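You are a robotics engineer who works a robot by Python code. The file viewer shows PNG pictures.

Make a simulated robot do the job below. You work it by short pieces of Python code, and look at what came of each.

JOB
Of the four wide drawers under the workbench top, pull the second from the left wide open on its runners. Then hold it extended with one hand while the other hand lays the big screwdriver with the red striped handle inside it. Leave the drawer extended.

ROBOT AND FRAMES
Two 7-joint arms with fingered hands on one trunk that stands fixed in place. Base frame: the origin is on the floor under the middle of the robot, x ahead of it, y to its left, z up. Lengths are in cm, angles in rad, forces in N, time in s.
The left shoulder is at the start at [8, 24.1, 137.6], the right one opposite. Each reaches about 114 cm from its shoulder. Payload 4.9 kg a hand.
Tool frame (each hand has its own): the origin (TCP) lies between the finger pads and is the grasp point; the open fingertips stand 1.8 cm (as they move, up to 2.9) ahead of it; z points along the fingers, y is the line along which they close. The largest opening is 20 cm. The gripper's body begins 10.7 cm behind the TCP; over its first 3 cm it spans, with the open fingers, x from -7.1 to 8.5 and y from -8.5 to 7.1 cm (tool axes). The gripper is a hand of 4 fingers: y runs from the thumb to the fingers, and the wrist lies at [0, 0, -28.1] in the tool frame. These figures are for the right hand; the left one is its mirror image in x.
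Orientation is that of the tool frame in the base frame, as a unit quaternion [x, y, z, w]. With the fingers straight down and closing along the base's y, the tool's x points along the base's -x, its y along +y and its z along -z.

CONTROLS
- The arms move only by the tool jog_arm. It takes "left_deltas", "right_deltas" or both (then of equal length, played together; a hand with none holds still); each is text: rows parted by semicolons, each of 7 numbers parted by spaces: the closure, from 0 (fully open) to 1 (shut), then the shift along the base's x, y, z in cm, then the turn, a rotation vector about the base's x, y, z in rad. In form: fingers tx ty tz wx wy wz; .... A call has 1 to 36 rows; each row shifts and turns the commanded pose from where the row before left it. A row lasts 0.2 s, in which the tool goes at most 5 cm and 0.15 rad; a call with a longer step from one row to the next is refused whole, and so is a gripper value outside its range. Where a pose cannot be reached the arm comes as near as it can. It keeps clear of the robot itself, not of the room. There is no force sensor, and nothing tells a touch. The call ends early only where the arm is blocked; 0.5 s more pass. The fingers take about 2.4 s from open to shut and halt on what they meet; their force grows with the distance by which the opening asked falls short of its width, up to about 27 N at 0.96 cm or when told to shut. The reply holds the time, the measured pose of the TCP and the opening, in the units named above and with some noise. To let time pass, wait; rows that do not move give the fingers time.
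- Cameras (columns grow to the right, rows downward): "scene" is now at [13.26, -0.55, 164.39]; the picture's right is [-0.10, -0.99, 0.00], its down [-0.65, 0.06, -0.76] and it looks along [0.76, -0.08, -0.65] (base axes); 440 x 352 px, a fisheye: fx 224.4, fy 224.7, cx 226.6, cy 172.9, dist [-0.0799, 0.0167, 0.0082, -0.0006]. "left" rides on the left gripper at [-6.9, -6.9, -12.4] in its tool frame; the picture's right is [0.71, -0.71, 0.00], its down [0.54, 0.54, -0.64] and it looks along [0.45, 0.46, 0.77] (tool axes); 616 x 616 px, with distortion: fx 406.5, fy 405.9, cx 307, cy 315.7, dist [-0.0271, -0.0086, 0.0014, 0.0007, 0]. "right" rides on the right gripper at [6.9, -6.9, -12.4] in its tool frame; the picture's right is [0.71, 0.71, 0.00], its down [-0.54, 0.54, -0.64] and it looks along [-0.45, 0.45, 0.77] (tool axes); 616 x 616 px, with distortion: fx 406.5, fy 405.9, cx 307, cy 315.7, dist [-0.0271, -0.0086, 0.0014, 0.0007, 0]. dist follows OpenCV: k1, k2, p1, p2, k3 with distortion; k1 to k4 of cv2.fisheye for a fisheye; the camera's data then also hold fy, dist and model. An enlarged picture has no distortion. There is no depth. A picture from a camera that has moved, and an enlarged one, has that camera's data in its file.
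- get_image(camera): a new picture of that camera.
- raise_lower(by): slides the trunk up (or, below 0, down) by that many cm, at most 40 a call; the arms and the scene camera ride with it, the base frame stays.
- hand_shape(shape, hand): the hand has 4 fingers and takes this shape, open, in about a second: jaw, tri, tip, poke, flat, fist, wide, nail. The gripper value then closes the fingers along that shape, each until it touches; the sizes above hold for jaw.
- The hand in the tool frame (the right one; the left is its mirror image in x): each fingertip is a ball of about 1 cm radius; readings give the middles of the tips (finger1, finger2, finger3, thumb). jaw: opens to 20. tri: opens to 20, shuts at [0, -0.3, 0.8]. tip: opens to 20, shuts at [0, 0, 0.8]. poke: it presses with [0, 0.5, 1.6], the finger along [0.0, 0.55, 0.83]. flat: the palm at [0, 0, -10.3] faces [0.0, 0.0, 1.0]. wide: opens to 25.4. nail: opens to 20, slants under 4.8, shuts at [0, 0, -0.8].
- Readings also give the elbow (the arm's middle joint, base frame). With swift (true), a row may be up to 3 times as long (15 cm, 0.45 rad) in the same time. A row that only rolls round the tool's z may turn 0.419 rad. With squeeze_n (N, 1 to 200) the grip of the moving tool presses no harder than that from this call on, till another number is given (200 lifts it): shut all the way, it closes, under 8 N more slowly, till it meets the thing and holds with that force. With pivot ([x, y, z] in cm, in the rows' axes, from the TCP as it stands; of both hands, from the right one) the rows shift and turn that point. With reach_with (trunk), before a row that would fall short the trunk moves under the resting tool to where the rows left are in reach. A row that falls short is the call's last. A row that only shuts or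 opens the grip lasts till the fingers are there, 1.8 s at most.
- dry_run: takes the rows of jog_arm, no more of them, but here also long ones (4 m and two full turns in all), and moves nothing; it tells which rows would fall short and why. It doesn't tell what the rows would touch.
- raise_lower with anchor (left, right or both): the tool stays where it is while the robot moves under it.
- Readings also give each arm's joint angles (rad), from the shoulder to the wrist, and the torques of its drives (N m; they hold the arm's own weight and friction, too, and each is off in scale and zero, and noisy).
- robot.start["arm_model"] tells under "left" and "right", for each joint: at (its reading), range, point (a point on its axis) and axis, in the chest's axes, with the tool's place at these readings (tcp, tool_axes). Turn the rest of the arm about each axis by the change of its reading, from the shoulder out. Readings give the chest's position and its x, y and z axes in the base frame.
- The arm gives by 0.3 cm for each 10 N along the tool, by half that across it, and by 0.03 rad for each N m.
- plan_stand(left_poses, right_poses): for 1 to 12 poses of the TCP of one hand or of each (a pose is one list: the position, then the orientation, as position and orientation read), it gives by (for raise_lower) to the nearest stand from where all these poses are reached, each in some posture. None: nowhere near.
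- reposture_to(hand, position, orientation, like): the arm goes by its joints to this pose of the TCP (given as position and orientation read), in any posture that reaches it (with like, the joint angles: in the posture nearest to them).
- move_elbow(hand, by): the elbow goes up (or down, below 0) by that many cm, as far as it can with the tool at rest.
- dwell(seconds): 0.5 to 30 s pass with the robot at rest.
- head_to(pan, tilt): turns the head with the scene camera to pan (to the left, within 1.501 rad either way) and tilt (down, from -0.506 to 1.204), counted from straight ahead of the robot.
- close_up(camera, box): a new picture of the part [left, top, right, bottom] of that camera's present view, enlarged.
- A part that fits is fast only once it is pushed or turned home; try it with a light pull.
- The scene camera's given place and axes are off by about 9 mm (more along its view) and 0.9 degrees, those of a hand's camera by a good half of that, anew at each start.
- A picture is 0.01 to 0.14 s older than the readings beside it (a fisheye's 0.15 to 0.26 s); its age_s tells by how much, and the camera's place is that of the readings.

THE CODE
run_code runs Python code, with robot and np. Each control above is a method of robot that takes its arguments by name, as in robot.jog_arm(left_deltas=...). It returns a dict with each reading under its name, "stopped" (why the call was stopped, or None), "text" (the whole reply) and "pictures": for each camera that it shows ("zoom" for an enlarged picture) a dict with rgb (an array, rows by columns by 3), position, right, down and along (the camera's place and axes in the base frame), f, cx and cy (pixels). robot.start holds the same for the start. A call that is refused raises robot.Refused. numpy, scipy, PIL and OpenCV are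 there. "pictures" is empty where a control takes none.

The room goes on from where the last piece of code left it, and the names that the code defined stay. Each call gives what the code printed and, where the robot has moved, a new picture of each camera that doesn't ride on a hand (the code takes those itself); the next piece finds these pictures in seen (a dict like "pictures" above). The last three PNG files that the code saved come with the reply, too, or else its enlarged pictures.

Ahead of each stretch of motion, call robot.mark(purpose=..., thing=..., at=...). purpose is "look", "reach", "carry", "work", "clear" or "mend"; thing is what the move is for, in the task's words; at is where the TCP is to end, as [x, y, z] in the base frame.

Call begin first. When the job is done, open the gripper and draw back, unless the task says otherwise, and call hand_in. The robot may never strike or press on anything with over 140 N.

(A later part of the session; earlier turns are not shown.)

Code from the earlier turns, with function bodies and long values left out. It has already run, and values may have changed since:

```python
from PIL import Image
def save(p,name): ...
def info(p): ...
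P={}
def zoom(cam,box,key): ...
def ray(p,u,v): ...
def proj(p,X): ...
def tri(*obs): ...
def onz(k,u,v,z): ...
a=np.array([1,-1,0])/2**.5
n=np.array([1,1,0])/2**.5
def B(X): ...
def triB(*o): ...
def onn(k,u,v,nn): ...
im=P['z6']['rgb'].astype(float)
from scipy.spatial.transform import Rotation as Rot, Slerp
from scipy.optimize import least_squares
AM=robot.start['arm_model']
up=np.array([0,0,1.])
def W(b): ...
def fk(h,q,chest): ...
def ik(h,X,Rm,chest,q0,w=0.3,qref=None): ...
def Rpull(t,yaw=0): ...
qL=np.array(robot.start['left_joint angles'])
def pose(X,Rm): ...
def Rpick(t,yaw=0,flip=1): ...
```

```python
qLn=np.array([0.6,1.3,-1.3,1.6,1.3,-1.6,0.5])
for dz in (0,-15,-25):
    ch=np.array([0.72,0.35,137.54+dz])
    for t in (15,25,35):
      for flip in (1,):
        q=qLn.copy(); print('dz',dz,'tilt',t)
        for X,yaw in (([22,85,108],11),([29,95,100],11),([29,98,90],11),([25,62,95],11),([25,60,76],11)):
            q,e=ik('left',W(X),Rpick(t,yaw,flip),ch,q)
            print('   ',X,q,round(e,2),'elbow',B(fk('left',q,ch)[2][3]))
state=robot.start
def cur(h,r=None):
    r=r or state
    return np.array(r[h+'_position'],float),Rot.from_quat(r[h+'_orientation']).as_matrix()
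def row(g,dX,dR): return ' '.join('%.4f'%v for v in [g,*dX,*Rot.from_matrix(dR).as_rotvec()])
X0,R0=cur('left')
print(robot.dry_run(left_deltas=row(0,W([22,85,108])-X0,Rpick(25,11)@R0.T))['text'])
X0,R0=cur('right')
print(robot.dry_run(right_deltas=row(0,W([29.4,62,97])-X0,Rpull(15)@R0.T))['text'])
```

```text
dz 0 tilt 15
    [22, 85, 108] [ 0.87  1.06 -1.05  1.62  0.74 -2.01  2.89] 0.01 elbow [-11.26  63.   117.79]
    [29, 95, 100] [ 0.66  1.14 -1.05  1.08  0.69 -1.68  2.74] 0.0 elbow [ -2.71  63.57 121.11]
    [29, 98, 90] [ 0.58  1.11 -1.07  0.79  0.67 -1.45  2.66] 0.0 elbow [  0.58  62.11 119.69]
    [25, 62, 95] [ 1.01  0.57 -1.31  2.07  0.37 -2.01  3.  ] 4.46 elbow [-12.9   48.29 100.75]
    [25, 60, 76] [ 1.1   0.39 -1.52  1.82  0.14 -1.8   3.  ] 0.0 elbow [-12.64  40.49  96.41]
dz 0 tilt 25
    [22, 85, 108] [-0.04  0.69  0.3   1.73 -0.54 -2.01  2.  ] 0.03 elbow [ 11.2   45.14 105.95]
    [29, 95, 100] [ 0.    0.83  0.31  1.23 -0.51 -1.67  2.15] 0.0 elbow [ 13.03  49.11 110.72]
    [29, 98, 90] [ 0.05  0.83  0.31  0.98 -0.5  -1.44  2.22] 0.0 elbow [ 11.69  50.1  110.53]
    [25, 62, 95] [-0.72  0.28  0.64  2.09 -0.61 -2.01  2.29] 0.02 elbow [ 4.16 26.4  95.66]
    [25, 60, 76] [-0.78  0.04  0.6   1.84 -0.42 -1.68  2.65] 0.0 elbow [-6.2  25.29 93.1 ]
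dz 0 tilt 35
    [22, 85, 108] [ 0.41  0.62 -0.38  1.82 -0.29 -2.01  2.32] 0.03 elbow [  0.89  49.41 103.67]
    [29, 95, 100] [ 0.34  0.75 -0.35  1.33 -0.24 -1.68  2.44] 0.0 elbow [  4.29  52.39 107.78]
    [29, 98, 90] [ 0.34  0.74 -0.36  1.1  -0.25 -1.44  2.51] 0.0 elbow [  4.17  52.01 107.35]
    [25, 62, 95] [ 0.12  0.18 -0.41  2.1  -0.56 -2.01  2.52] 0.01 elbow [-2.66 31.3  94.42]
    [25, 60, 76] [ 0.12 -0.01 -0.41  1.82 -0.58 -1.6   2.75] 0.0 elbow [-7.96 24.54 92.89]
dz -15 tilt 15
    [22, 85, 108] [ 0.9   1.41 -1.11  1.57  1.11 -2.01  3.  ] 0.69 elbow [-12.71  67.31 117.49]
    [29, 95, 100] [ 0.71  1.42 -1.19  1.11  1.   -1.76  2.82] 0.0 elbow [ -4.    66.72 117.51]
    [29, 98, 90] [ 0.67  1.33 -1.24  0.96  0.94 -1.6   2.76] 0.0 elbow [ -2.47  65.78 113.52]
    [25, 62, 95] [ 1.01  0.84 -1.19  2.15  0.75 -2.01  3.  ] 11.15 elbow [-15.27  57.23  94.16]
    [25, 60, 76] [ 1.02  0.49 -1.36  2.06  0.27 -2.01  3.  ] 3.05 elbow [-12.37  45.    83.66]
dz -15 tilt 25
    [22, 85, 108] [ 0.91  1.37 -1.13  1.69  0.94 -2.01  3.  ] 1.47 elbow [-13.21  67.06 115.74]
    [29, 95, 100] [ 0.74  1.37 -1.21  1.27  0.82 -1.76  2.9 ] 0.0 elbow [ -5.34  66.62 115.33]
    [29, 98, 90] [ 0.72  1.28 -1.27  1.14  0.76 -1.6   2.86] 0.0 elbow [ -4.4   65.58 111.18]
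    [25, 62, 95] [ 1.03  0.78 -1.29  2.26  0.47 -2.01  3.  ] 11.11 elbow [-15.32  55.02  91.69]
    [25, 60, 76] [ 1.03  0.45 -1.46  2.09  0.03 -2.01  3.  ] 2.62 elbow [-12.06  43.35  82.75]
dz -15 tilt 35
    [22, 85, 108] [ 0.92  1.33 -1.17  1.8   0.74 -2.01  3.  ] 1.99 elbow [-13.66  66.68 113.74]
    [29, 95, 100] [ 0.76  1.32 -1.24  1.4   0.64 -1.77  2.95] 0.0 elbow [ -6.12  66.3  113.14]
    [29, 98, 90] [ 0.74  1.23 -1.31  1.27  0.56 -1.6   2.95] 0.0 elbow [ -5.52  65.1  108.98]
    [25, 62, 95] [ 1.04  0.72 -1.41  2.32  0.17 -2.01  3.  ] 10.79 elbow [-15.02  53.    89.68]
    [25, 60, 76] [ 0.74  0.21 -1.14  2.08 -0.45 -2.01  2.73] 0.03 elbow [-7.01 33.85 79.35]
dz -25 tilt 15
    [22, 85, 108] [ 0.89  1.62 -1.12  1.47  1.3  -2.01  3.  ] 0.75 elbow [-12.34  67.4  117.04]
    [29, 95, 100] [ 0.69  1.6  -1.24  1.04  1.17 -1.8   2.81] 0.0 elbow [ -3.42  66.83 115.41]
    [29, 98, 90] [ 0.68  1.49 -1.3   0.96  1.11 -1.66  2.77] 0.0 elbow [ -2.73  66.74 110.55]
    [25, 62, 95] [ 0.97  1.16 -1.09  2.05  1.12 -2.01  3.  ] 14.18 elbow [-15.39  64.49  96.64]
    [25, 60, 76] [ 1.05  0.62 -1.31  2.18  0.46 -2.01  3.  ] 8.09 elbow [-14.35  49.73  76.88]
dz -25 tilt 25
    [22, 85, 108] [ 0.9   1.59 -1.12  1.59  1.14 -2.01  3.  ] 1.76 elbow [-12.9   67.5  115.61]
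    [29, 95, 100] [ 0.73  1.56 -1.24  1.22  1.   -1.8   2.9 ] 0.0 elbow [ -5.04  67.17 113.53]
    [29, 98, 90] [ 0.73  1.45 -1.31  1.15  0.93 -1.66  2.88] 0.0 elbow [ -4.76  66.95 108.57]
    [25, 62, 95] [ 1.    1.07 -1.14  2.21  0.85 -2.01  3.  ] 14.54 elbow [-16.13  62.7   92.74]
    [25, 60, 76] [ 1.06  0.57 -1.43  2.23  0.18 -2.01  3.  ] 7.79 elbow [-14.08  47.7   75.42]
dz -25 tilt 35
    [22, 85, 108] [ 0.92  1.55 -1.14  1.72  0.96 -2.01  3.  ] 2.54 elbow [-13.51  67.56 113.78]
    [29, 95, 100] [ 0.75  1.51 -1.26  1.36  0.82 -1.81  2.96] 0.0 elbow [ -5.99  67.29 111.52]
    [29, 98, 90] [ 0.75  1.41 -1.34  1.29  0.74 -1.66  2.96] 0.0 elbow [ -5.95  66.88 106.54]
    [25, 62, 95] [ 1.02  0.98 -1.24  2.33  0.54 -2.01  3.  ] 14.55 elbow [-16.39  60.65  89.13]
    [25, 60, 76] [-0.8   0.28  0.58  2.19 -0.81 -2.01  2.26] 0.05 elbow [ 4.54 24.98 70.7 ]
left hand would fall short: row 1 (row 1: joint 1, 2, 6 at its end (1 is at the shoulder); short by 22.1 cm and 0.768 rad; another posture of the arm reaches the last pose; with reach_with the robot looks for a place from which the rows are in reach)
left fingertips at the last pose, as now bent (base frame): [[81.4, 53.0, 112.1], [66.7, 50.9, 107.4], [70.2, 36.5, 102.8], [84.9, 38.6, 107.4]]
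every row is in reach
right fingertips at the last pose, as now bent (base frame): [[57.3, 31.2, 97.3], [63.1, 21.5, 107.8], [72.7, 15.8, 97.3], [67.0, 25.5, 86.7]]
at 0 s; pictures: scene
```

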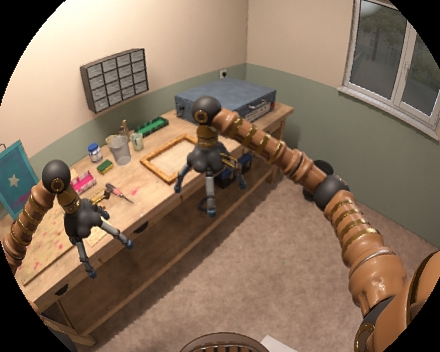

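```python
print('squeegee',B(onz('z10',360,178,89.5)),B(onz('z10',375,268,89)),'tray',B(onz('z10',232,322,88.5)),B(onz('z10',203,378,92)),'sponge',B(onz('z10',150,343,88.5)))
def Rdown(yaz,t=10,taz=17):
    # fingers down, tool y at azimuth yaz (deg), leaning by t toward azimuth taz
    y=np.array([np.cos(np.radians(yaz)),np.sin(np.radians(yaz)),0]); z=-up
    R=np.stack([np.cross(y,z),y,z],1)
    d=np.array([np.cos(np.radians(taz)),np.sin(np.radians(taz)),0])
    return Rot.from_rotvec(np.cross(z,d)*np.radians(t)).as_matrix()@R
qLn=np.array([0.7,1.3,-1.1,1.6,1.0,-1.8,1.9])
for dz in (0,-20):
    ch=np.array([0.72,0.35,137.54+dz]); q=qLn.copy(); print(dz)
    for X,ya in (([22,82,112],101),([28,96,100],101),([29,98,90.5],101),([29,96,97],101),([27,62,95],80),([27,60,76],80),([27,60,95],56),([27,60,76],56)):
        q,e=ik('left',W(X),Rdown(ya),ch,q)
        print('   ',X,q,round(e,2),'elbow',B(fk('left',q,ch)[2][3]))
ch=np.array([0.72,0.35,137.54])
qt,e=ik('left',W([22,82,112]),Rdown(101),ch,qLn)
for s in np.linspace(0,1,11):
    x,r,p=fk('left',qL+(qt-qL)*s,ch); print(round(s,1),B(x),'z',B(r[:,2]),'elbow',B(p[3]),'wrist',B(p[5]))
```

```text
squeegee [20.3  90.68 89.5 ] [ 15.16 103.38  89.  ] tray [ 23.54 113.24  88.5 ] [ 26.3  115.33  92.  ] sponge [ 29.62 117.12  88.5 ]
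0
    [22, 82, 112] [ 0.95  1.13 -1.06  1.69  1.01 -1.96  2.22] 0.0 elbow [-14.67  64.2  120.75]
    [28, 96, 100] [ 0.73  1.19 -1.1   1.03  0.92 -1.58  1.91] 0.01 elbow [ -5.43  64.7  122.84]
    [29, 98, 90.5] [ 0.63  1.15 -1.12  0.77  0.9  -1.39  1.81] 0.0 elbow [ -1.32  63.25 121.11]
    [29, 96, 97] [ 0.7   1.17 -1.11  0.98  0.91 -1.53  1.9 ] 0.0 elbow [ -4.23  64.19 121.96]
    [27, 62, 95] [ 1.    0.91 -1.48  2.03  0.83 -1.85  2.24] 0.01 elbow [-15.01  58.47 110.7 ]
    [27, 60, 76] [ 1.09  0.76 -1.77  1.81  0.6  -1.53  2.19] 0.0 elbow [-16.67  53.03 104.92]
    [27, 60, 95] [ 1.01  1.03 -1.58  2.07  0.91 -1.76  1.95] 0.0 elbow [-15.65  61.07 114.66]
    [27, 60, 76] [ 1.06  0.88 -1.85  1.81  0.68 -1.45  1.87] 0.0 elbow [-16.48  56.5  108.49]
-20
    [22, 82, 112] [ 0.93  1.53 -1.02  1.56  1.37 -2.01  2.3 ] 0.0 elbow [-14.36  67.53 118.26]
    [28, 96, 100] [ 0.75  1.5  -1.17  1.03  1.21 -1.73  1.97] 0.01 elbow [ -5.83  67.26 116.23]
    [29, 98, 90.5] [ 0.71  1.41 -1.22  0.93  1.15 -1.6   1.92] 0.0 elbow [ -4.18  66.69 112.  ]
    [29, 96, 97] [ 0.73  1.47 -1.19  1.02  1.19 -1.69  1.97] 0.0 elbow [ -5.2   67.11 114.74]
    [27, 62, 95] [ 0.92  1.33 -1.29  2.09  1.32 -1.9   2.46] 0.0 elbow [-13.19  66.61 108.31]
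    [27, 60, 76] [ 1.    1.14 -1.63  2.08  0.99 -1.69  2.43] 0.0 elbow [-15.8   63.24  98.79]
    [27, 60, 95] [ 0.92  1.39 -1.33  2.13  1.36 -1.84  2.11] 0.0 elbow [-13.38  67.05 110.76]
    [27, 60, 76] [ 0.99  1.2  -1.67  2.08  1.03 -1.63  2.05] 0.0 elbow [-15.8   64.35 101.37]
0.0 [  7.21  57.96 109.66] z [ 0.    0.01 -1.  ] elbow [-30.66  59.58 120.7 ] wrist [  7.13  57.66 137.73]
0.1 [ 1.78 51.44 97.25] z [-0.02 -0.31 -0.95] elbow [-35.5   49.4  110.75] wrist [  2.34  60.16 123.93]
0.2 [ 2.82 41.51 89.2 ] z [ 0.07 -0.57 -0.82] elbow [-34.68  38.32 102.55] wrist [  0.84  57.45 112.22]
0.3 [10.11 32.77 86.44] z [ 0.2  -0.72 -0.66] elbow [-28.57  29.29  96.67] wrist [  4.41  53.04 105.  ]
0.4 [20.9  28.49 88.64] z [ 0.32 -0.78 -0.53] elbow [-19.01  24.66  93.42] wrist [ 11.84  50.49 103.54]
0.5 [31.62 29.62 94.3 ] z [ 0.41 -0.78 -0.47] elbow [-8.75 25.52 92.89] wrist [ 20.07  51.48 107.61]
0.6 [ 39.55  35.31 101.22] z [ 0.48 -0.72 -0.51] elbow [-0.6  31.42 94.91] wrist [ 26.2   55.41 115.57]
0.7 [ 43.36  44.22 107.24] z [ 0.51 -0.58 -0.63] elbow [ 3.28 40.65 99.16] wrist [ 28.97  60.58 124.93]
0.8 [ 42.47  55.5  110.93] z [ 0.49 -0.37 -0.79] elbow [  1.88  50.79 105.18] wrist [ 28.65  65.79 133.09]
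0.9 [ 35.87  68.61 112.13] z [ 0.36 -0.09 -0.93] elbow [ -4.55  59.32 112.52] wrist [ 25.79  71.24 138.19]
1.0 [ 22.  82. 112.] z [ 0.08  0.15 -0.98] elbow [-14.67  64.2  120.75] wrist [ 19.71  77.7  139.64]
at 0 s; pictures: none, as the robot has not moved
```

```python
Xh=W([22,82,112]); Rh=Rdown(101)
robot.mark(purpose='reach',thing='big screwdriver with the red striped handle',at=[float(v) for v in Xh])
try:
    r=robot.reposture_to(hand='left',position=[float(v) for v in Xh],orientation=[float(v) for v in Rot.from_matrix(Rh).as_quat()],like=[float(v) for v in qt])
    state=r; print(r['text'])
except robot.Refused as ex:
    print('refused',ex)
```

```text
refused it found no way there; nothing moved
at 0 s; pictures: scene
```

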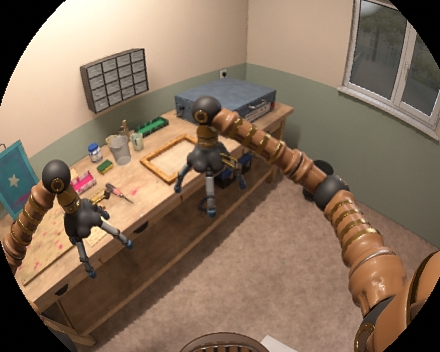

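```python
X0,R0=cur('left')
def dry(h,way,g=0):
    X,R=cur(h); rows=[]
    for Xn,Rn in way:
        rows.append(row(g,Xn-X,Rn@R.T)); X,R=Xn,Rn
    return robot.dry_run(**{h+'_deltas':';'.join(rows)})['text'].split('\n')[0]
for via,t,taz in (([20,55,105],50,0),([25,55,100],40,0),([25,55,110],65,0),([30,50,100],30,-20),([20,45,100],45,0),([30,45,108],60,-20),([25,45,90],20,0)):
    print(via,t,taz,dry('left',[(W(via),Rdown(90,t,taz)),(Xh,Rh),(W([29,97,95]),Rh)]))
def pathcheck(qa,qb,ch,N=11):
    xs=np.array([fk('left',qa+(qb-qa)*s,ch)[0] for s in np.linspace(0,1,N)])
    d=xs[-1]-xs[0]; L=np.linalg.norm(d); u=d/max(L,1e-6)
    t=np.clip((xs-xs[0])@u,0,L); dev=np.linalg.norm(xs-xs[0]-t[:,None]*u,axis=1).max()
    sink=min(xs[0,2],xs[-1,2])-xs[:,2].min()
    return dev,sink,np.linalg.norm(np.diff(xs,axis=0),axis=1).sum(),xs
from scipy.optimize import minimize
rg=np.array(AM['left']['range'])
def cost(q1):
    d1,s1,l1,x1=pathcheck(qL,q1,ch,7); d2,s2,l2,x2=pathcheck(q1,qt,ch,7)
    return l1+l2+5*(max(0,d1-13)**2+max(0,d2-13)**2+max(0,s1-2.5)**2+max(0,s2-2.5)**2)+5*max(0,104-x1[-1,2])**2+4*(np.abs(q1-qL).sum()+np.abs(qt-q1).sum())
res=minimize(cost,np.array([-0.5,0.1,0.2,2.2,0.2,-1.4,2.3]),bounds=[(l+.08,h-.08) for l,h in rg],method='SLSQP',options={'maxiter':60})
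q1=res.x; print(q1,res.fun)
for qa,qb in ((qL,q1),(q1,qt)):
    print(pathcheck(qa,qb,ch)[:3])
    for s in np.linspace(0,1,6):
        x,r_,p=fk('left',qa+(qb-qa)*s,ch); print(round(s,1),B(x),'z',B(r_[:,2]),'elbow',B(p[3]),'wrist',B(p[5]))
```

```text
[20, 55, 105] 50 0 left hand would fall short: row 1, 2, 3 (row 1: joint 4 at its end (1 is at the shoulder); short by 8.2 cm and 0.524 rad; another posture of the arm reaches the last pose; with reach_with the robot looks for a place from which the rows are in reach)
[25, 55, 100] 40 0 left hand would fall short: row 2, 3 (row 2: joint 1 at its end (1 is at the shoulder); short by 23.7 cm and 0.436 rad; another posture of the arm reaches the last pose; with reach_with the robot looks for a place from which the rows are in reach)
[25, 55, 110] 65 0 left hand would fall short: row 1, 2, 3 (row 1: joint 4 at its end (1 is at the shoulder); short by 12.2 cm and 0.785 rad; another posture of the arm reaches the last pose; with reach_with the robot looks for a place from which the rows are in reach)
[30, 50, 100] 30 -20 left hand would fall short: row 1, 2, 3 (row 1: joint 1, 2 at its end (1 is at the shoulder); short by 15.1 cm and 0.297 rad; another posture of the arm reaches the last pose; with reach_with the robot looks for a place from which the rows are in reach)
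[20, 45, 100] 45 0 left hand would fall short: row 1, 2, 3 (row 1: joint 4 at its end (1 is at the shoulder); short by 14.3 cm and 0.559 rad; another posture of the arm reaches the last pose; with reach_with the robot looks for a place from which the rows are in reach)
[30, 45, 108] 60 -20 left hand would fall short: row 1, 2, 3 (row 1: joint 4 at its end (1 is at the shoulder); short by 17.5 cm and 0.698 rad; another posture of the arm reaches the last pose; with reach_with the robot looks for a place from which the rows are in reach)
[25, 45, 90] 20 0 left hand would fall short: row 2, 3 (row 2: joint 1, 6 at its end (1 is at the shoulder); short by 36.9 cm and 0.227 rad; another posture of the arm reaches the last pose; with reach_with the robot looks for a place from which the rows are in reach)
[-1.79 -0.3   1.61  2.31  1.23 -0.79  2.51] 184.21318337737443
(np.float64(8.524797614235275), np.float64(2.8193089873480375), np.float64(45.739857353352726))
0.0 [  7.21  57.96 109.66] z [ 0.    0.01 -1.  ] elbow [-30.66  59.58 120.7 ] wrist [  7.13  57.66 137.73]
0.2 [ 16.7   53.27 106.93] z [ 0.31 -0.15 -0.94] elbow [-28.56  56.66 113.76] wrist [  8.04  57.54 133.28]
0.4 [ 25.76  48.81 107.53] z [ 0.58 -0.28 -0.77] elbow [-25.85  52.76 107.55] wrist [  9.44  56.57 129.02]
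0.6 [ 33.59  45.36 110.91] z [ 0.79 -0.34 -0.51] elbow [-22.63  48.   102.26] wrist [ 11.31  54.8  125.14]
0.8 [ 39.59  43.44 116.14] z [ 0.93 -0.31 -0.2 ] elbow [-18.99  42.52  98.05] wrist [ 13.57  52.29 121.84]
1.0 [ 43.44  43.24 122.16] z [ 0.97 -0.21  0.1 ] elbow [-15.04  36.47  95.04] wrist [ 16.15  49.15 119.29]
(np.float64(14.3537777915738), np.float64(0.0), np.float64(87.18891043318685))
0.0 [ 43.44  43.24 122.16] z [ 0.97 -0.21  0.1 ] elbow [-15.04  36.47  95.04] wrist [ 16.15  49.15 119.29]
0.2 [ 47.86  38.42 114.2 ] z [ 0.96 -0.29  0.03] elbow [-8.5  25.64 92.91] wrist [ 20.98  46.46 113.38]
0.4 [ 54.61  36.85 120.83] z [ 0.91 -0.42  0.03] elbow [ 3.9  26.52 95.57] wrist [ 29.16  48.66 119.93]
0.6 [ 56.93  43.27 127.06] z [ 0.86 -0.46 -0.21] elbow [ 10.5   39.25 102.07] wrist [ 32.65  56.11 132.84]
0.8 [ 49.85  59.8  122.45] z [ 0.71 -0.19 -0.68] elbow [  3.94  55.39 110.9 ] wrist [ 30.05  65.16 141.62]
1.0 [ 22.  82. 112.] z [ 0.08  0.15 -0.98] elbow [-14.67  64.2  120.75] wrist [ 19.71  77.7  139.64]
at 0 s; pictures: scene
```

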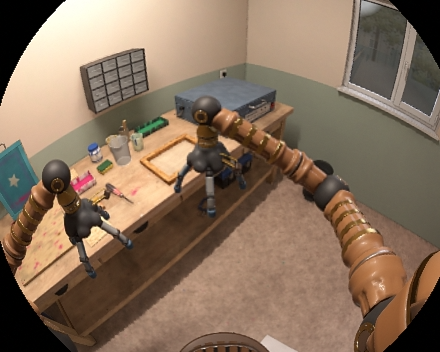

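```python
def cost(q1):
    d1,s1,l1,x1=pathcheck(qL,q1,ch,7); d2,s2,l2,x2=pathcheck(q1,qt,ch,7)
    xs=np.r_[x1,x2]; bs=np.array([B(x) for x in xs])
    pen=(np.maximum(0,bs[:,0]-26)**2).sum()*0.5+(np.maximum(0,np.minimum(103-bs[:,2],bs[:,1]-54))**2).sum()
    return l1+l2+5*(max(0,d1-15)**2+max(0,d2-15)**2+max(0,s1-3)**2+max(0,s2-3)**2)+pen+3*(np.linalg.norm(q1-qL)**2+np.linalg.norm(qt-q1)**2)
sols=[]
for s0 in ([-0.4,0,0.4,2.4,0,-1.8,2.3],[0.3,0.2,-0.3,2.4,0,-1.6,2.3],[-1.2,-0.1,1.2,2.4,0,-1.6,2.3],[0.6,0.5,-0.6,2.3,-0.3,-1.2,2.3]):
    res=minimize(cost,np.array(s0,float),bounds=[(l+.1,h-.1) for l,h in rg],method='SLSQP',options={'maxiter':50})
    sols.append((res.fun,res.x)); print(res.fun,res.x)
q1=min(sols,key=lambda s:s[0])[1]
for qa,qb in ((qL,q1),(q1,qt)):
    print(pathcheck(qa,qb,ch)[:3])
    for s in np.linspace(0,1,6):
        x,r_,p=fk('left',qa+(qb-qa)*s,ch); print(round(s,1),B(x),'z',B(r_[:,2]),'elbow',B(p[3]),'wrist',B(p[5]))
```

```text
153.20213034646625 [ 0.11 -0.35  1.65  2.47  1.96 -1.91  2.36]
153.2021301768819 [ 0.11 -0.35  1.65  2.47  1.96 -1.91  2.36]
153.2021301955583 [ 0.11 -0.35  1.65  2.47  1.96 -1.91  2.36]
153.20213019414902 [ 0.11 -0.35  1.65  2.47  1.96 -1.91  2.36]
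(np.float64(6.470128784036496), np.float64(3.5657970698979113), np.float64(30.87190262964964))
0.0 [  7.21  57.96 109.66] z [ 0.    0.01 -1.  ] elbow [-30.66  59.58 120.7 ] wrist [  7.13  57.66 137.73]
0.2 [ -1.76  55.84 106.81] z [ 0.15 -0.19 -0.97] elbow [-40.03  48.02 114.06] wrist [ -6.11  61.12 134.03]
0.4 [ -7.3   52.69 106.09] z [ 0.41 -0.25 -0.88] elbow [-42.98  34.73 108.07] wrist [-18.78  59.68 130.74]
0.6 [-10.68  50.41 107.39] z [ 0.67 -0.14 -0.73] elbow [-39.85  23.05 102.9 ] wrist [-29.36  54.41 127.96]
0.8 [-13.73  49.45 110.43] z [ 0.83  0.1  -0.55] elbow [-32.62  15.59  98.71] wrist [-37.06  46.7  125.79]
1.0 [-17.8   48.88 114.8 ] z [ 0.85  0.39 -0.34] elbow [-24.23  13.49  95.6 ] wrist [-41.78  37.79 124.29]
(np.float64(15.276367242469824), np.float64(0.0), np.float64(69.5631738792985))
0.0 [-17.8   48.88 114.8 ] z [ 0.85  0.39 -0.34] elbow [-24.23  13.49  95.6 ] wrist [-41.78  37.79 124.29]
0.2 [ -5.49  58.58 113.5 ] z [ 0.97  0.2  -0.13] elbow [-14.71  24.41  92.88] wrist [-32.76  52.93 117.01]
0.4 [  9.22  66.18 118.26] z [ 0.99 -0.04 -0.12] elbow [-8.61 37.13 95.19] wrist [-18.62  67.44 121.69]
0.6 [ 22.1   69.74 122.77] z [ 0.9  -0.2  -0.38] elbow [ -6.85  49.13 101.6 ] wrist [ -3.21  75.34 133.55]
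0.8 [ 28.46  73.19 120.19] z [ 0.62 -0.12 -0.78] elbow [ -9.19  58.49 110.57] wrist [ 11.06  76.54 141.96]
1.0 [ 22.  82. 112.] z [ 0.08  0.15 -0.98] elbow [-14.67  64.2  120.75] wrist [ 19.71  77.7  139.64]
at 0 s; pictures: none, as the robot has not moved
```

```python
def rotlen(qa,qb,N=5):
    Rs=[fk('left',qa+(qb-qa)*s,ch)[1] for s in np.linspace(0,1,N)]
    return sum(Rot.from_matrix(Rs[i+1]@Rs[i].T).magnitude() for i in range(N-1))
def cost3(v):
    qs=[qL,v[:7],v[7:],qt]; c=0
    for qa,qb in zip(qs[:-1],qs[1:]):
        d,s,l,x=pathcheck(qa,qb,ch,6); bs=np.array([B(p) for p in x])
        c+=l+5*(max(0,d-12)**2+max(0,s-2.5)**2)+(np.maximum(0,bs[:,0]-24)**2).sum()*0.5+(np.maximum(0,np.minimum(103-bs[:,2],bs[:,1]-54))**2).sum()+0.3*np.linalg.norm(qb-qa)**2+6*rotlen(qa,qb,3)
    return c
import time; t0=time.time()
res=minimize(cost3,np.r_[[-1.6,-0.15,1.6,2.45,0.2,-1.7,2.4],[0.6,0.2,-0.7,2.45,0.2,-1.7,2.4]],bounds=[(l+.1,h-.1) for l,h in rg]*2,method='SLSQP',options={'maxiter':50})
print(res.fun,time.time()-t0); qa1,qa2=res.x[:7],res.x[7:]; print(qa1,qa2)
for qa,qb in ((qL,qa1),(qa1,qa2),(qa2,qt)):
    print(pathcheck(qa,qb,ch)[:3],rotlen(qa,qb))
    for s in np.linspace(0,1,5):
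        x,r_,p=fk('left',qa+(qb-qa)*s,ch); print(round(s,1),B(x),'z',B(r_[:,2]),'elbow',B(p[3]),'wrist',B(p[5]))
print('shelf foot',B(onz('l0',230,375,0)),B(onz('l0',490,372,0)))
```

```text
50.694765598371134 10.300049543380737
[-1.3   0.    2.02  2.47  0.83 -1.91  1.56] [ 1.21  0.   -0.5   2.47  0.83 -1.91  1.56]
(np.float64(2.454095810652818), np.float64(0.0), np.float64(9.915143301184756)) 0.9364190728510788
0.0 [  7.21  57.96 109.66] z [ 0.    0.01 -1.  ] elbow [-30.66  59.58 120.7 ] wrist [  7.13  57.66 137.73]
0.2 [  9.25  58.   106.95] z [ 0.25 -0.03 -0.97] elbow [-30.75  52.1  109.74] wrist [  2.14  58.89 134.1 ]
0.5 [ 10.83  59.   105.59] z [ 0.47  0.   -0.88] elbow [-27.35  43.25 101.03] wrist [ -2.48  58.94 130.3 ]
0.8 [ 11.46  60.77 104.94] z [ 0.63  0.1  -0.77] elbow [-20.55  34.46  95.27] wrist [ -6.35  57.87 126.44]
1.0 [ 11.03  62.78 104.39] z [ 0.72  0.24 -0.65] elbow [-11.01  27.08  92.94] wrist [ -9.09  55.91 122.71]
(np.float64(0.0032818331748522035), np.float64(0.00043535817994211357), np.float64(0.015490374636931011)) 0.00011301475484125817
0.0 [ 11.03  62.78 104.39] z [ 0.72  0.24 -0.65] elbow [-11.01  27.08  92.94] wrist [ -9.09  55.91 122.71]
0.2 [ 11.04  62.78 104.39] z [ 0.72  0.24 -0.65] elbow [-11.01  27.08  92.94] wrist [ -9.08  55.91 122.71]
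0.5 [ 11.04  62.79 104.39] z [ 0.72  0.24 -0.65] elbow [-11.01  27.08  92.94] wrist [ -9.08  55.91 122.71]
0.8 [ 11.04  62.79 104.39] z [ 0.72  0.24 -0.65] elbow [-11.01  27.09  92.94] wrist [ -9.08  55.92 122.71]
1.0 [ 11.04  62.79 104.39] z [ 0.72  0.24 -0.65] elbow [-11.01  27.09  92.94] wrist [ -9.08  55.92 122.71]
(np.float64(3.7353084159967187), np.float64(0.0), np.float64(24.833424043789705)) 0.8590779706380995
0.0 [ 11.04  62.79 104.39] z [ 0.72  0.24 -0.65] elbow [-11.01  27.09  92.94] wrist [ -9.08  55.92 122.71]
0.2 [ 15.82  67.46 105.23] z [ 0.66  0.12 -0.74] elbow [-14.57  38.49  95.71] wrist [ -2.63  64.07 126.11]
0.5 [ 19.5   71.7  106.21] z [ 0.51  0.06 -0.86] elbow [-16.31  49.09 101.62] wrist [  5.09  70.16 130.25]
0.8 [ 21.57  76.4  108.04] z [ 0.31  0.07 -0.95] elbow [-16.25  57.93 110.19] wrist [ 12.88  74.48 134.67]
1.0 [ 22.  82. 112.] z [ 0.08  0.15 -0.98] elbow [-14.67  64.2  120.75] wrist [ 19.71  77.7  139.64]
shelf foot [-119.49   92.29   -0.  ] [-117.76  -23.37    0.  ]
at 0 s; pictures: none, as the robot has not moved
```

```python
qa1=np.array([-1.4,-0.08,1.98,2.45,0.85,-1.88,1.66]); qa2=np.array([1.15,0.10,-0.55,2.42,0.84,-1.88,1.62])
for qa,qb in ((qL,qa1),(qa1,qa2),(qa2,qt)):
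    d,s,l,x=pathcheck(qa,qb,ch); print(round(d,1),round(s,1),round(l,1),B(x[-1]),x[:,2].min())
def brief(r,hs=('left','right')):
    print('t',r['time'],'stopped',r['stopped'],'chest',r['chest position'])
    for h in hs:
        X,R=cur(h,r); print(h,'B',B(X),'z',B(R[:,2]),'y',B(R[:,1]),'w',r[h+'_grip_width'],'q',np.array(r[h+'_joint angles']),'elbow',B(np.array(r[h+'_elbow'])),'tq',np.array(r[h+'_joint torques']))
robot.mark(purpose='reach',thing='big screwdriver with the red striped handle',at=[float(v) for v in Xh])
for qq in (qa1,qa2,qt):
    X,R,_=fk('left',qq,ch); R=Rot.from_matrix(R)
    try:
        r=robot.reposture_to(hand='left',position=[float(v) for v in X],orientation=[float(v) for v in R.as_quat()],like=[float(v) for v in qq])
        state=r; brief(r,('left',))
        if r['stopped'] or np.abs(np.array(r['left_joint angles'])-qq)[[1,3,5]].max()>0.3: print(r['text']); break
    except robot.Refused as ex:
        print('refused',ex); break
```

```text
2.0 0.0 10.9 [ 14.69  61.25 104.46] 104.45684051554582
2.3 1.2 9.2 [ 14.86  63.88 105.97] 103.21134553638461
3.8 0.0 22.1 [ 22.  82. 112.] 105.96926185462411
t 3.1 stopped None chest [0.53, 0.39, 137.55]
left B [ 14.58  61.26 104.38] z [ 0.72  0.17 -0.67] y [-0.59  0.66 -0.46] w 20.01 q [-1.25 -1.1   1.33  2.47  1.05 -0.96  2.29] elbow [-45.05  44.19 116.46] tq [ -0.71 -18.75  16.03   4.3   -0.35   1.35   0.03]
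time: 3.1
left_position: [53.63, 33.01, 104.38]
left_orientation: [-0.058, 0.913, -0.232, 0.33]
left_grip_width: 20.01
left_shape: jaw
left_fingertips: [[-11.03, 0.02, 0.8], [-0.05, 11.01, 0.76], [10.98, 0.04, 0.85], [0.04, -10.94, 0.78]]
left_joint angles: [-1.253, -1.1, 1.328, 2.468, 1.054, -0.962, 2.286]
left_joint torques: [-0.71, -18.75, 16.03, 4.3, -0.35, 1.35, 0.03]
left_elbow: [-0.61, 63.1, 116.46]
right_position: [67.82, -1.03, 110.77]
right_orientation: [-0.002, 1.0, -0.001, -0.001]
right_grip_width: 19.97
right_shape: jaw
right_fingertips: [[10.91, -0.06, 0.82], [0.04, 10.89, 0.8], [-10.84, 0.04, 0.81], [-0.01, -10.97, 0.78]]
right_joint angles: [0.342, 1.194, -1.134, 1.684, 1.203, -2.016, -0.4]
right_joint torques: [1.42, 28.51, 11.91, 5.91, -0.02, 0.13, -0.22]
right_elbow: [48.88, -34.51, 122.67]
trunk travel left (down, up): [-39.3, 44.7]
chest position: [0.53, 0.39, 137.55]
chest axes: [[1.0, 0.0, -0.0045], [-0.0001, 1.0, -0.0025], [0.0045, 0.0025, 1.0]]
head pan, tilt: [-0.101, 0.702]
at 3 s; pictures: scene
```

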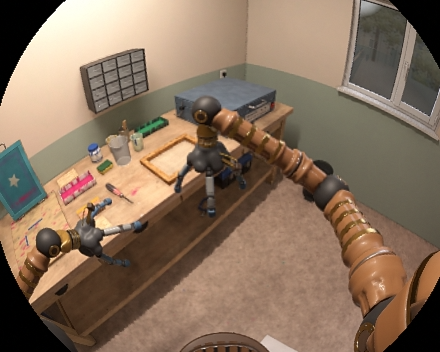

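```python
qc=np.array(state['left_joint angles']); ch=np.array(state['chest position'])
def selfmotion(q,N=60,step=0.12,sgn=None):
    X,R,p=fk('left',q,ch); out=[]; prev=None
    for k in range(N):
        x,r_,p=fk('left',q,ch); J=np.zeros((6,7))
        for i in range(7):
            d=np.zeros(7); d[i]=1e-4; x2,r2,_=fk('left',q+d,ch)
            J[:3,i]=(x2-x)/1e-4; J[3:,i]=30*Rot.from_matrix(r2@r_.T).as_rotvec()/1e-4
        v=np.linalg.svd(J)[2][-1]
        if prev is None:
            if fk('left',q+1e-3*v,ch)[2][3][2]>p[3][2]: v=-v
        elif v@prev<0: v=-v
        prev=v; e=np.r_[X-x,30*Rot.from_matrix(R@r_.T).as_rotvec()]
        out.append((q.copy(),p[3])); q=q+step*v+np.linalg.pinv(J)@e
        if np.any(q<rg[:,0]) or np.any(q>rg[:,1]): break
    return out
for q,e in selfmotion(qc)[::3]: print(q,B(e))
print(pathcheck(qc,qt,ch)[:3])
try:
    r=robot.reposture_to(hand='left',position=[float(v) for v in Xh],orientation=[float(v) for v in Rot.from_matrix(Rh).as_quat()],like=[float(v) for v in qt])
    state=r; brief(r)
except robot.Refused as ex:
    print('refused',ex)
```

```text
[-1.25 -1.1   1.33  2.47  1.05 -0.96  2.29] [-44.87  44.07 116.52]
[-1.2  -0.87  1.4   2.47  1.06 -1.18  2.15] [-40.81  39.95 108.32]
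[-1.15 -0.63  1.48  2.47  1.03 -1.4   2.01] [-34.47  35.99 101.42]
[-1.13 -0.4   1.56  2.47  0.98 -1.61  1.88] [-26.43  32.51  96.44]
[-1.17 -0.18  1.7   2.47  0.9  -1.8   1.74] [-17.92  29.84  93.78]
[-1.37 -0.08  1.95  2.47  0.85 -1.88  1.67] [-13.71  28.94  93.24]
[-1.61 -0.05  2.21  2.47  0.84 -1.91  1.64] [-12.32  28.71  93.16]
[-1.86 -0.04  2.47  2.47  0.83 -1.92  1.63] [-11.6   28.58  93.13]
(np.float64(36.02906712489668), np.float64(16.650055244849554), np.float64(110.15567444886571))
refused it found no way there; nothing moved
at 3 s; pictures: scene
```

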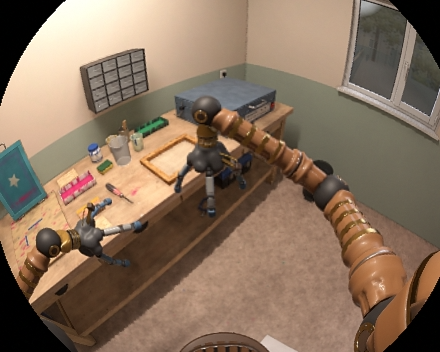

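```python
def dryfull(h,way,g=0):
    X,R=cur(h); rows=[]
    for Xn,Rn in way:
        rows.append(row(g,Xn-X,Rn@R.T)); X,R=Xn,Rn
    return robot.dry_run(**{h+'_deltas':';'.join(rows)})['text']
for qq in ([0.5,-0.0,0,0.5,0,0.9,2.0],[0.5,-0.15,0,0.4,0,0.9,2.0],[1.3,0.15,0,0.4,0,0.9,2.0]):
    X,R,p=fk('left',np.array(qq),ch); print(X,p[3],p[5],dry('left',[(X,Rot.from_matrix(R).as_matrix())]))
Xc,Rc=cur('left')
def turned(deg,dX):
    zc=Rc[:,2]; ax=np.cross(zc,up); ax/=np.linalg.norm(ax)
    return Xc+W(dX),Rot.from_rotvec(ax*np.radians(deg)).as_matrix()@Rc
for deg,dX in ((10,[0,0,0]),(20,[0,0,0]),(0,[0,-3,-3]),(0,[0,-6,-6])):
    X,R=turned(deg,dX); q,e=ik('left',X,R,ch,qc); print(deg,dX,q,e)
    for q_,e_ in selfmotion(q,N=45)[::5]: print('    ',q_,B(e_))
r=robot.get_image(camera='left'); P['l1']=r['pictures']['left']; save(P['l1'],'l1.png')
zoom('scene',[70,150,170,250],'z12')
```

```text
[50.37 47.34 50.21] [11.69 26.24 92.95] [26.07 34.07 54.83] every row is in reach
[33.99 38.38 40.48] [ 5.79 23.01 92.79] [11.44 26.08 51.81] every row is in reach
[23.44 78.97 53.51] [10.94 34.64 94.09] [15.96 52.12 56.8 ] left hand would fall short: row 1 (row 1: the arm would meet the robot's body; short by 29.7 cm and 0.733 rad; another posture of the arm reaches the last pose; with reach_with the robot looks for a place from which the rows are in reach)
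10 [0, 0, 0] [-1.13 -1.05  1.22  2.43  1.1  -0.75  2.11] 0.002638185183985113
     [-1.13 -1.05  1.22  2.43  1.1  -0.75  2.11] [-46.14  39.15 114.27]
     [-0.97 -0.68  1.3   2.43  1.12 -1.12  1.88] [-37.65  31.78 102.27]
     [-0.76 -0.31  1.29  2.43  1.06 -1.49  1.69] [-24.26  26.47  94.75]
     [-0.36 -0.12  1.    2.43  0.99 -1.67  1.57] [-15.79  24.68  92.98]
     [ 0.08 -0.08  0.59  2.43  0.97 -1.73  1.54] [-13.25  24.29  92.8 ]
     [ 0.51 -0.07  0.18  2.43  0.96 -1.76  1.51] [-11.84  24.13  92.76]
     [ 0.94 -0.07 -0.24  2.43  0.94 -1.78  1.5 ] [-10.64  24.02  92.76]
     [ 1.37 -0.08 -0.65  2.43  0.93 -1.81  1.47] [-9.14 23.92 92.82]
     [ 1.81 -0.14 -1.05  2.43  0.9  -1.87  1.43] [-6.14 23.83 93.08]
20 [0, 0, 0] [-1.04 -1.05  1.1   2.38  1.23 -0.51  1.89] 0.007509093748777473
     [-1.04 -1.05  1.1   2.38  1.23 -0.51  1.89] [-47.26  35.72 113.78]
     [-0.83 -0.71  1.16  2.38  1.26 -0.9   1.69] [-39.04  27.74 102.5 ]
     [-0.53 -0.38  1.07  2.38  1.21 -1.26  1.54] [-26.75  22.55  95.39]
     [-0.1  -0.22  0.77  2.38  1.16 -1.46  1.46] [-18.46  20.83  93.31]
     [ 0.34 -0.16  0.38  2.38  1.13 -1.56  1.41] [-14.33  20.38  92.88]
     [ 0.78 -0.15 -0.02  2.38  1.1  -1.62  1.38] [-11.38  20.23  92.8 ]
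     [ 1.22 -0.17 -0.42  2.38  1.08 -1.69  1.35] [-8.38 20.24 92.91]
     [ 1.66 -0.23 -0.8   2.38  1.03 -1.79  1.29] [-3.99 20.51 93.42]
0 [0, -3, -3] [-1.2  -1.06  1.2   2.48  0.95 -0.94  2.28] 0.0011846279568781116
     [-1.2  -1.06  1.2   2.48  0.95 -0.94  2.28] [-44.9   41.62 114.33]
     [-1.03 -0.69  1.27  2.48  0.97 -1.29  2.02] [-37.03  33.32 102.25]
     [-0.79 -0.33  1.23  2.48  0.9  -1.61  1.78] [-24.46  26.81  94.84]
     [-0.38 -0.15  0.91  2.48  0.83 -1.77  1.64] [-16.57  24.22  93.05]
     [ 0.06 -0.1   0.51  2.48  0.8  -1.83  1.59] [-13.63  23.47  92.79]
     [ 0.49 -0.09  0.1   2.48  0.78 -1.86  1.55] [-11.82  23.08  92.74]
     [ 0.92 -0.09 -0.31  2.48  0.76 -1.89  1.52] [-10.16  22.77  92.75]
     [ 1.35 -0.12 -0.72  2.48  0.73 -1.92  1.48] [-7.94 22.42 92.88]
     [ 1.79 -0.21 -1.1   2.48  0.67 -2.    1.38] [-3.19 21.93 93.52]
0 [0, -6, -6] [-1.14 -1.02  1.07  2.5   0.84 -0.92  2.28] 0.0026375325280346387
     [-1.14 -1.02  1.07  2.5   0.84 -0.92  2.28] [-45.15  38.88 112.69]
     [-0.9  -0.69  1.08  2.5   0.89 -1.23  1.98] [-37.78  29.44 101.84]
     [-0.55 -0.4   0.93  2.5   0.86 -1.5   1.75] [-27.04  22.55  95.49]
     [-0.12 -0.27  0.6   2.5   0.81 -1.66  1.61] [-19.55  19.48  93.56]
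     [ 0.32 -0.22  0.22  2.5   0.77 -1.74  1.53] [-14.85  18.08  93.08]
     [ 0.76 -0.22 -0.17  2.5   0.73 -1.81  1.45] [-10.88  17.21  93.06]
     [ 1.21 -0.26 -0.55  2.5   0.68 -1.89  1.36] [-6.26 16.53 93.46]
     [ 1.64 -0.37 -0.88  2.5   0.58 -1.99  1.2 ] [ 1.01 16.15 95.01]
z12 {'position': array([ 13.15,  -0.53, 164.39]), 'right': array([-0.1 , -0.99,  0.  ]), 'down': array([-0.65,  0.06, -0.76]), 'along': array([ 0.76, -0.08, -0.65]), 'f': 639.2, 'cx': 606.0, 'cy': 112.5, 'age_s': 0.219} (440, 440, 3)
at 3 s; pictures: scene, l1.png, z12.png
```

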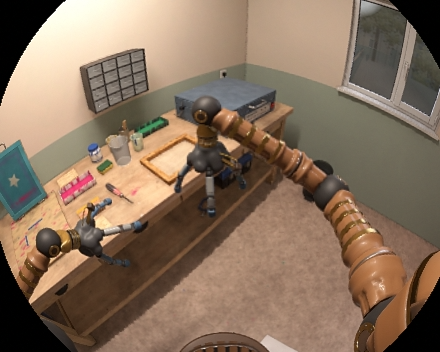

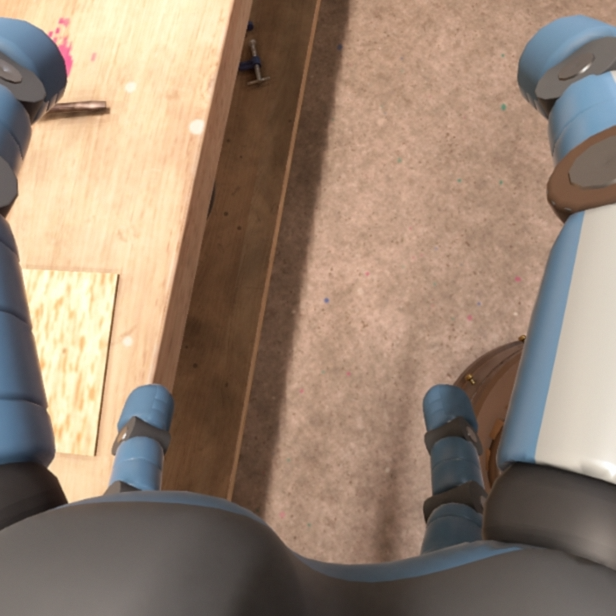

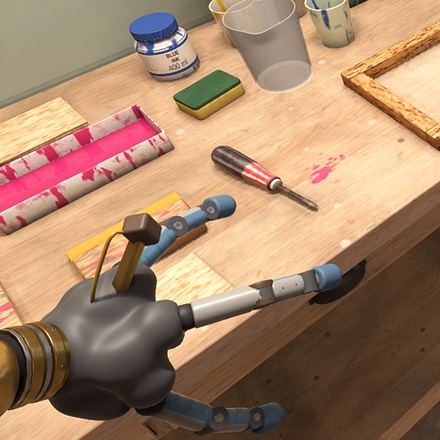

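```python
def rows_for(h,way,g0=None,vmax=4.5,wmax=0.135,nrows=None,start=None):
    # way: list of (X,R,g); straight pieces cut into rows
    X,R=start or cur(h); rows=[]; g=g0
    for Xn,Rn,gn in way:
        dR=Rot.from_matrix(Rn@R.T).as_rotvec(); N=max(1,int(np.ceil(max(np.linalg.norm(Xn-X)/vmax,np.linalg.norm(dR)/wmax))))
        if nrows: N=max(N,nrows)
        for i in range(N):
            gg=gn if g is None else g+(gn-g)*(i+1)/N
            rows.append(' '.join('%.4f'%v for v in [gg,*((Xn-X)/N),*(dR/N)]))
        X,R,g=Xn,Rn,gn
    return rows
X,R=turned(14,[0,0,0])
q,e=ik('left',X,R,ch,qc); print(q); 
for q_,e_ in selfmotion(q,N=45)[::5]: print('    ',q_,B(e_))
rows=rows_for('left',[(X,R,0)])
print(robot.dry_run(left_deltas=';'.join(rows))['text'])
state=robot.jog_arm(left_deltas=';'.join(rows)); brief(state,('left',))
state=robot.move_elbow(hand='left',by=-26); print(state['text'].split('\n')[0]); brief(state,('left',))
```

```text
[-1.08 -1.05  1.17  2.41  1.13 -0.66  2.03]
     [-1.08 -1.05  1.17  2.41  1.13 -0.66  2.03] [-46.64  37.55 113.93]
     [-0.91 -0.69  1.24  2.41  1.16 -1.03  1.81] [-38.21  29.97 102.27]
     [-0.65 -0.34  1.19  2.41  1.11 -1.39  1.63] [-25.3   24.81  94.95]
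     [-0.23 -0.16  0.88  2.41  1.06 -1.58  1.53] [-17.12  23.1   93.08]
     [ 0.21 -0.11  0.49  2.41  1.03 -1.65  1.49] [-13.87  22.67  92.79]
     [ 0.64 -0.1   0.08  2.41  1.01 -1.7   1.47] [-11.82  22.49  92.73]
     [ 1.08 -0.11 -0.33  2.41  1.   -1.74  1.44] [-9.89 22.38 92.76]
     [ 1.51 -0.14 -0.74  2.41  0.97 -1.79  1.4 ] [-7.27 22.34 92.94]
every row is in reach
left fingertips at the last pose, as now bent (base frame): [[61.4, 36.3, 111.6], [56.0, 41.6, 98.0], [47.2, 28.8, 96.5], [52.6, 23.5, 110.1]]
t 4.2 stopped None chest [0.49, 0.38, 137.56]
left B [ 14.55  61.31 104.38] z [ 0.86  0.21 -0.48] y [-0.47  0.69 -0.55] w 20.01 q [-1.01 -0.92  1.2   2.43  1.16 -0.8   1.94] elbow [-44.19  34.17 109.39] tq [ -1.   -15.25  14.51   6.01   0.02   1.6   -0.01]
time: 6.8
t 6.8 stopped None chest [0.61, 0.12, 137.43]
left B [ 14.59  61.3  104.38] z [ 0.86  0.21 -0.47] y [-0.47  0.69 -0.55] w 20.01 q [-0.46 -0.24  1.07  2.43  1.09 -1.5   1.58] elbow [-20.72  23.26  93.53] tq [-0.66  4.48  3.63  6.89  0.43  1.3   0.05]
at 7 s; pictures: scene
```

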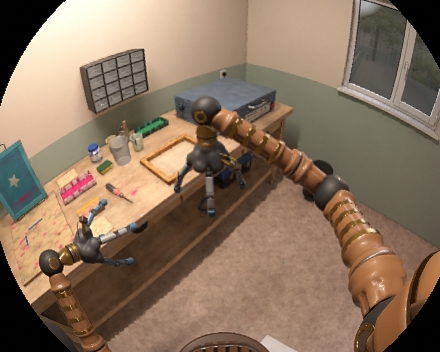

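```python
qc=np.array(state['left_joint angles']); ch=np.array(state['chest position'])
print(pathcheck(qc,qt,ch)[:3])
for s in np.linspace(0,1,6):
    x,r_,p=fk('left',qc+(qt-qc)*s,ch); print(round(s,1),B(x),'z',B(r_[:,2]),'elbow',B(p[3]),'wrist',B(p[5]))
print(dry('left',[(Xh,Rh)]))
print(dry('left',[(Xh,Rh),(W([29,97,95]),Rh)]))
print(dry('left',[(W([18,75,108]),Rdown(95,45,-20)),(Xh,Rh),(W([29,97,95]),Rh)]))
print(dry('left',[(W([22,85,108]),Rdown(95,35,0)),(W([29,97,95]),Rh)]))
```

```text
(np.float64(26.19440735627916), np.float64(0.0), np.float64(60.498202464558474))
0.0 [ 14.56  60.83 104.86] z [ 0.86  0.21 -0.47] elbow [-20.67  23.34  93.61] wrist [ -9.52  54.97 118.04]
0.2 [ 27.47  59.57 108.09] z [ 0.94  0.01 -0.35] elbow [-8.68 27.51 92.97] wrist [  1.16  59.22 117.86]
0.4 [ 36.92  60.32 115.43] z [ 0.93 -0.14 -0.34] elbow [-0.95 36.82 96.25] wrist [ 10.85  64.19 125.11]
0.6 [ 40.73  63.18 119.75] z [ 0.83 -0.17 -0.54] elbow [  0.41  48.17 102.6 ] wrist [ 17.53  67.97 134.8 ]
0.8 [ 37.14  70.31 117.6 ] z [ 0.57 -0.03 -0.82] elbow [ -4.67  58.13 111.03] wrist [ 21.2   71.28 140.69]
1.0 [ 22.09  81.76 111.89] z [ 0.08  0.15 -0.98] elbow [-14.58  63.96 120.64] wrist [ 19.8   77.46 139.53]
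every row is in reach
every row is in reach
every row is in reach
every row is in reach
at 7 s; pictures: scene
```

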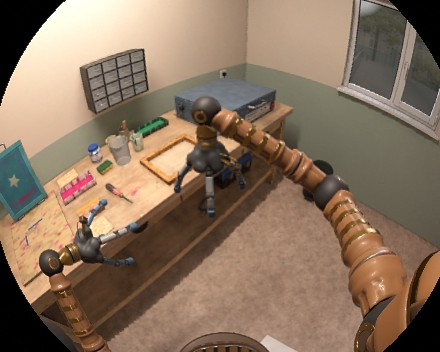

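```python
def sim(h,q,way,chest,N=12,start=None):
    X,R=start or cur(h); out=[]
    for Xn,Rn in way:
        rv=Rot.from_matrix(Rn@R.T).as_rotvec()
        for i in range(1,N+1):
            q,e=ik(h,X+(Xn-X)*i/N,Rot.from_rotvec(rv*i/N).as_matrix()@R,chest,q,w=0.5)
            if i%3==0: print('  ',q,round(e,2),'elbow',B(fk(h,q,chest)[2][3]))
        X,R=Xn,Rn
    return q
sim('left',qc,[(Xh,Rh)],ch)
print()
sim('left',qc,[(W([20,84,108]),Rdown(95,30,-10))],ch)
print(dry('left',[(Xh,Rh),(W([29,97,110]),Rh),(W([29,96,117]),Rh),(W([27,60,115]),Rdown(80)),(W([27,60,96]),Rdown(80))]))
```

```text
[-0.1   0.21  0.75  2.35  0.68 -2.01  1.52] 0.05 elbow [-3.56 32.52 94.44]
   [ 0.9   0.44 -0.51  2.2   0.71 -2.01  1.85] 0.01 elbow [-11.7   45.18  98.78]
   [ 0.99  0.79 -0.83  1.98  0.82 -2.01  2.09] 0.0 elbow [-15.2   56.33 108.28]
   [ 0.92  1.09 -1.    1.69  0.95 -2.01  2.18] 0.0 elbow [-13.43  63.41 119.17]

   [-0.36  0.18  1.08  2.33  0.75 -1.93  1.41] 0.01 elbow [-3.49 30.15 93.97]
   [-0.    0.32  0.64  2.22  0.54 -2.01  1.38] 0.02 elbow [-0.62 36.71 96.29]
   [ 0.33  0.44  0.19  2.07  0.43 -2.01  1.43] 0.01 elbow [-1.97 43.29 98.84]
   [ 0.44  0.58 -0.01  1.89  0.32 -2.01  1.43] 0.0 elbow [ -1.61  48.9  102.52]
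every row is in reach
at 7 s; pictures: scene
```

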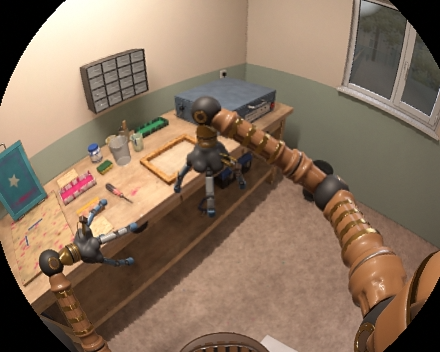

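```python
Rh=Rdown(101); Xg=W([29,98,90.3]); Xh=Xg-14*Rh[:,2]; print(B(Xh))
U=up*25
for t in (10,20,35):
    Rp=Rpull(t); G=W([29.4,76.5,76.5]); 
    print(t,dry('right',[(G-16*Rp[:,2]+U,Rp),(G+U,Rp),(G-20*n+U,Rp),(G-35*n+U,Rp),(G-45*n+U,Rp)]))
print(dry('left',[(Xh,Rh),(Xh+U,Rh),(Xg+U,Rh),(Xg+U+up*6,Rh),(W([27,60,95])+U,Rdown(80)),(W([27,60,75])+U,Rdown(80))]))
def smooth_rows(h,way,N,g=None,start=None):
    # one flowing path through the way points (X,R), N rows, eased at both ends
    from scipy.interpolate import PchipInterpolator
    X0,R0=start or cur(h); Xs=np.array([X0]+[w[0] for w in way]); Rs=Rot.from_matrix([R0]+[w[1] for w in way])
    L=[max(np.linalg.norm(Xs[i+1]-Xs[i])/5,(Rs[i+1]*Rs[i].inv()).magnitude()/0.15,1e-3) for i in range(len(way))]
    s=np.r_[0,np.cumsum(L)]; s/=s[-1]
    v=np.ones(N); 
    if N>=6: v[0]=v[-1]=0.45; v[1]=v[-2]=0.8
    ts=np.clip(np.r_[0,np.cumsum(v)/v.sum()],0,1)
    XX=PchipInterpolator(s,Xs)(ts); RR=Slerp(s,Rs)(ts)
    g=g if g is not None else (0,0)
    gs=np.interp(ts[1:],np.linspace(0,1,len(g)),g)
    rows=[];m=[0,0]
    for i in range(N):
        d=XX[i+1]-XX[i]; w=(RR[i+1]*RR[i].inv()).as_rotvec(); m=[max(m[0],np.linalg.norm(d)),max(m[1],np.linalg.norm(w))]
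        rows.append(' '.join('%.4f'%x for x in [gs[i],*d,*w]))
    assert m[0]<=5 and m[1]<=0.15,m
    return ';'.join(rows)
Rp=Rpull(20); Xpre=W([29.4,76.5,76.5])-18*Rp[:,2]
LR=smooth_rows('left',[(W([21,80,107]),Rdown(97,36,-30)),(Xh,Rh)],18); RRw=smooth_rows('right',[(Xpre+U,Rp)],18)
print(robot.dry_run(left_deltas=LR,right_deltas=RRw)['text'])
```

```text
[ 27.86  95.85 104.09]
10 right hand would fall short: row 4, 5 (row 4: joint 3 at its end (1 is at the shoulder); short by 10.2 cm and 0.0 rad; another posture of the arm reaches the last pose; with reach_with the robot looks for a place from which the rows are in reach)
20 right hand would fall short: row 5 (row 5: joint 3 at its end (1 is at the shoulder); short by 5.8 cm and 0.0 rad; another posture of the arm reaches the last pose; with reach_with the robot looks for a place from which the rows are in reach)
35 every row is in reach
every row is in reach
every row is in reach
left fingertips at the last pose, as now bent (base frame): [[98.3, 50.0, 105.3], [85.6, 58.8, 103.6], [77.0, 46.0, 101.5], [89.7, 37.2, 103.2]]
right fingertips at the last pose, as now bent (base frame): [[55.5, 29.6, 95.7], [60.6, 19.2, 105.9], [70.9, 14.1, 95.6], [65.9, 24.6, 85.3]]
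at 7 s; pictures: scene
```

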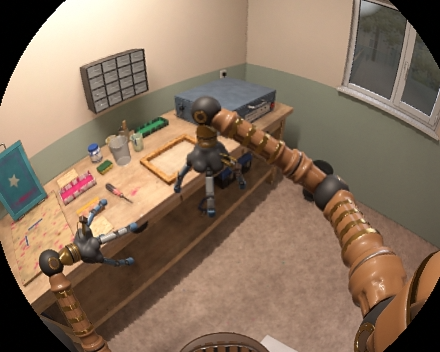

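```python
robot.mark(purpose='reach',thing='pull of the second drawer from the left (right hand); the left hand goes on above the screwdriver',at=[float(v) for v in Xpre])
state=robot.jog_arm(left_deltas=LR,right_deltas=RRw); brief(state)
r=robot.get_image(camera='left'); P['l2']=r['pictures']['left']; save(P['l2'],'l2.png')
r=robot.get_image(camera='right'); P['r2']=r['pictures']['right']; save(P['r2'],'r2.png')
```

```text
t 11.0 stopped None chest [0.73, 0.35, 137.49]
left B [ 27.97  95.57 104.  ] z [ 0.08  0.15 -0.99] y [-0.83  0.56  0.02] w 20.01 q [ 0.41  0.98 -0.25  1.11  0.21 -1.89  1.58] elbow [  4.07  59.25 116.23] tq [-0.89 48.91  4.58  7.51 -0.2   0.3   0.04]
right B [29.18 59.63 95.22] z [0.   0.94 0.35] y [ 0.   -0.35  0.94] w 19.97 q [ 0.73  0.38 -1.82  1.51  0.84  0.57 -0.5 ] elbow [38.14 -6.31 95.68] tq [ 1.31  7.52  5.01 15.05 -0.45  1.88 -0.29]
at 11 s; pictures: scene, l2.png, r2.png
```

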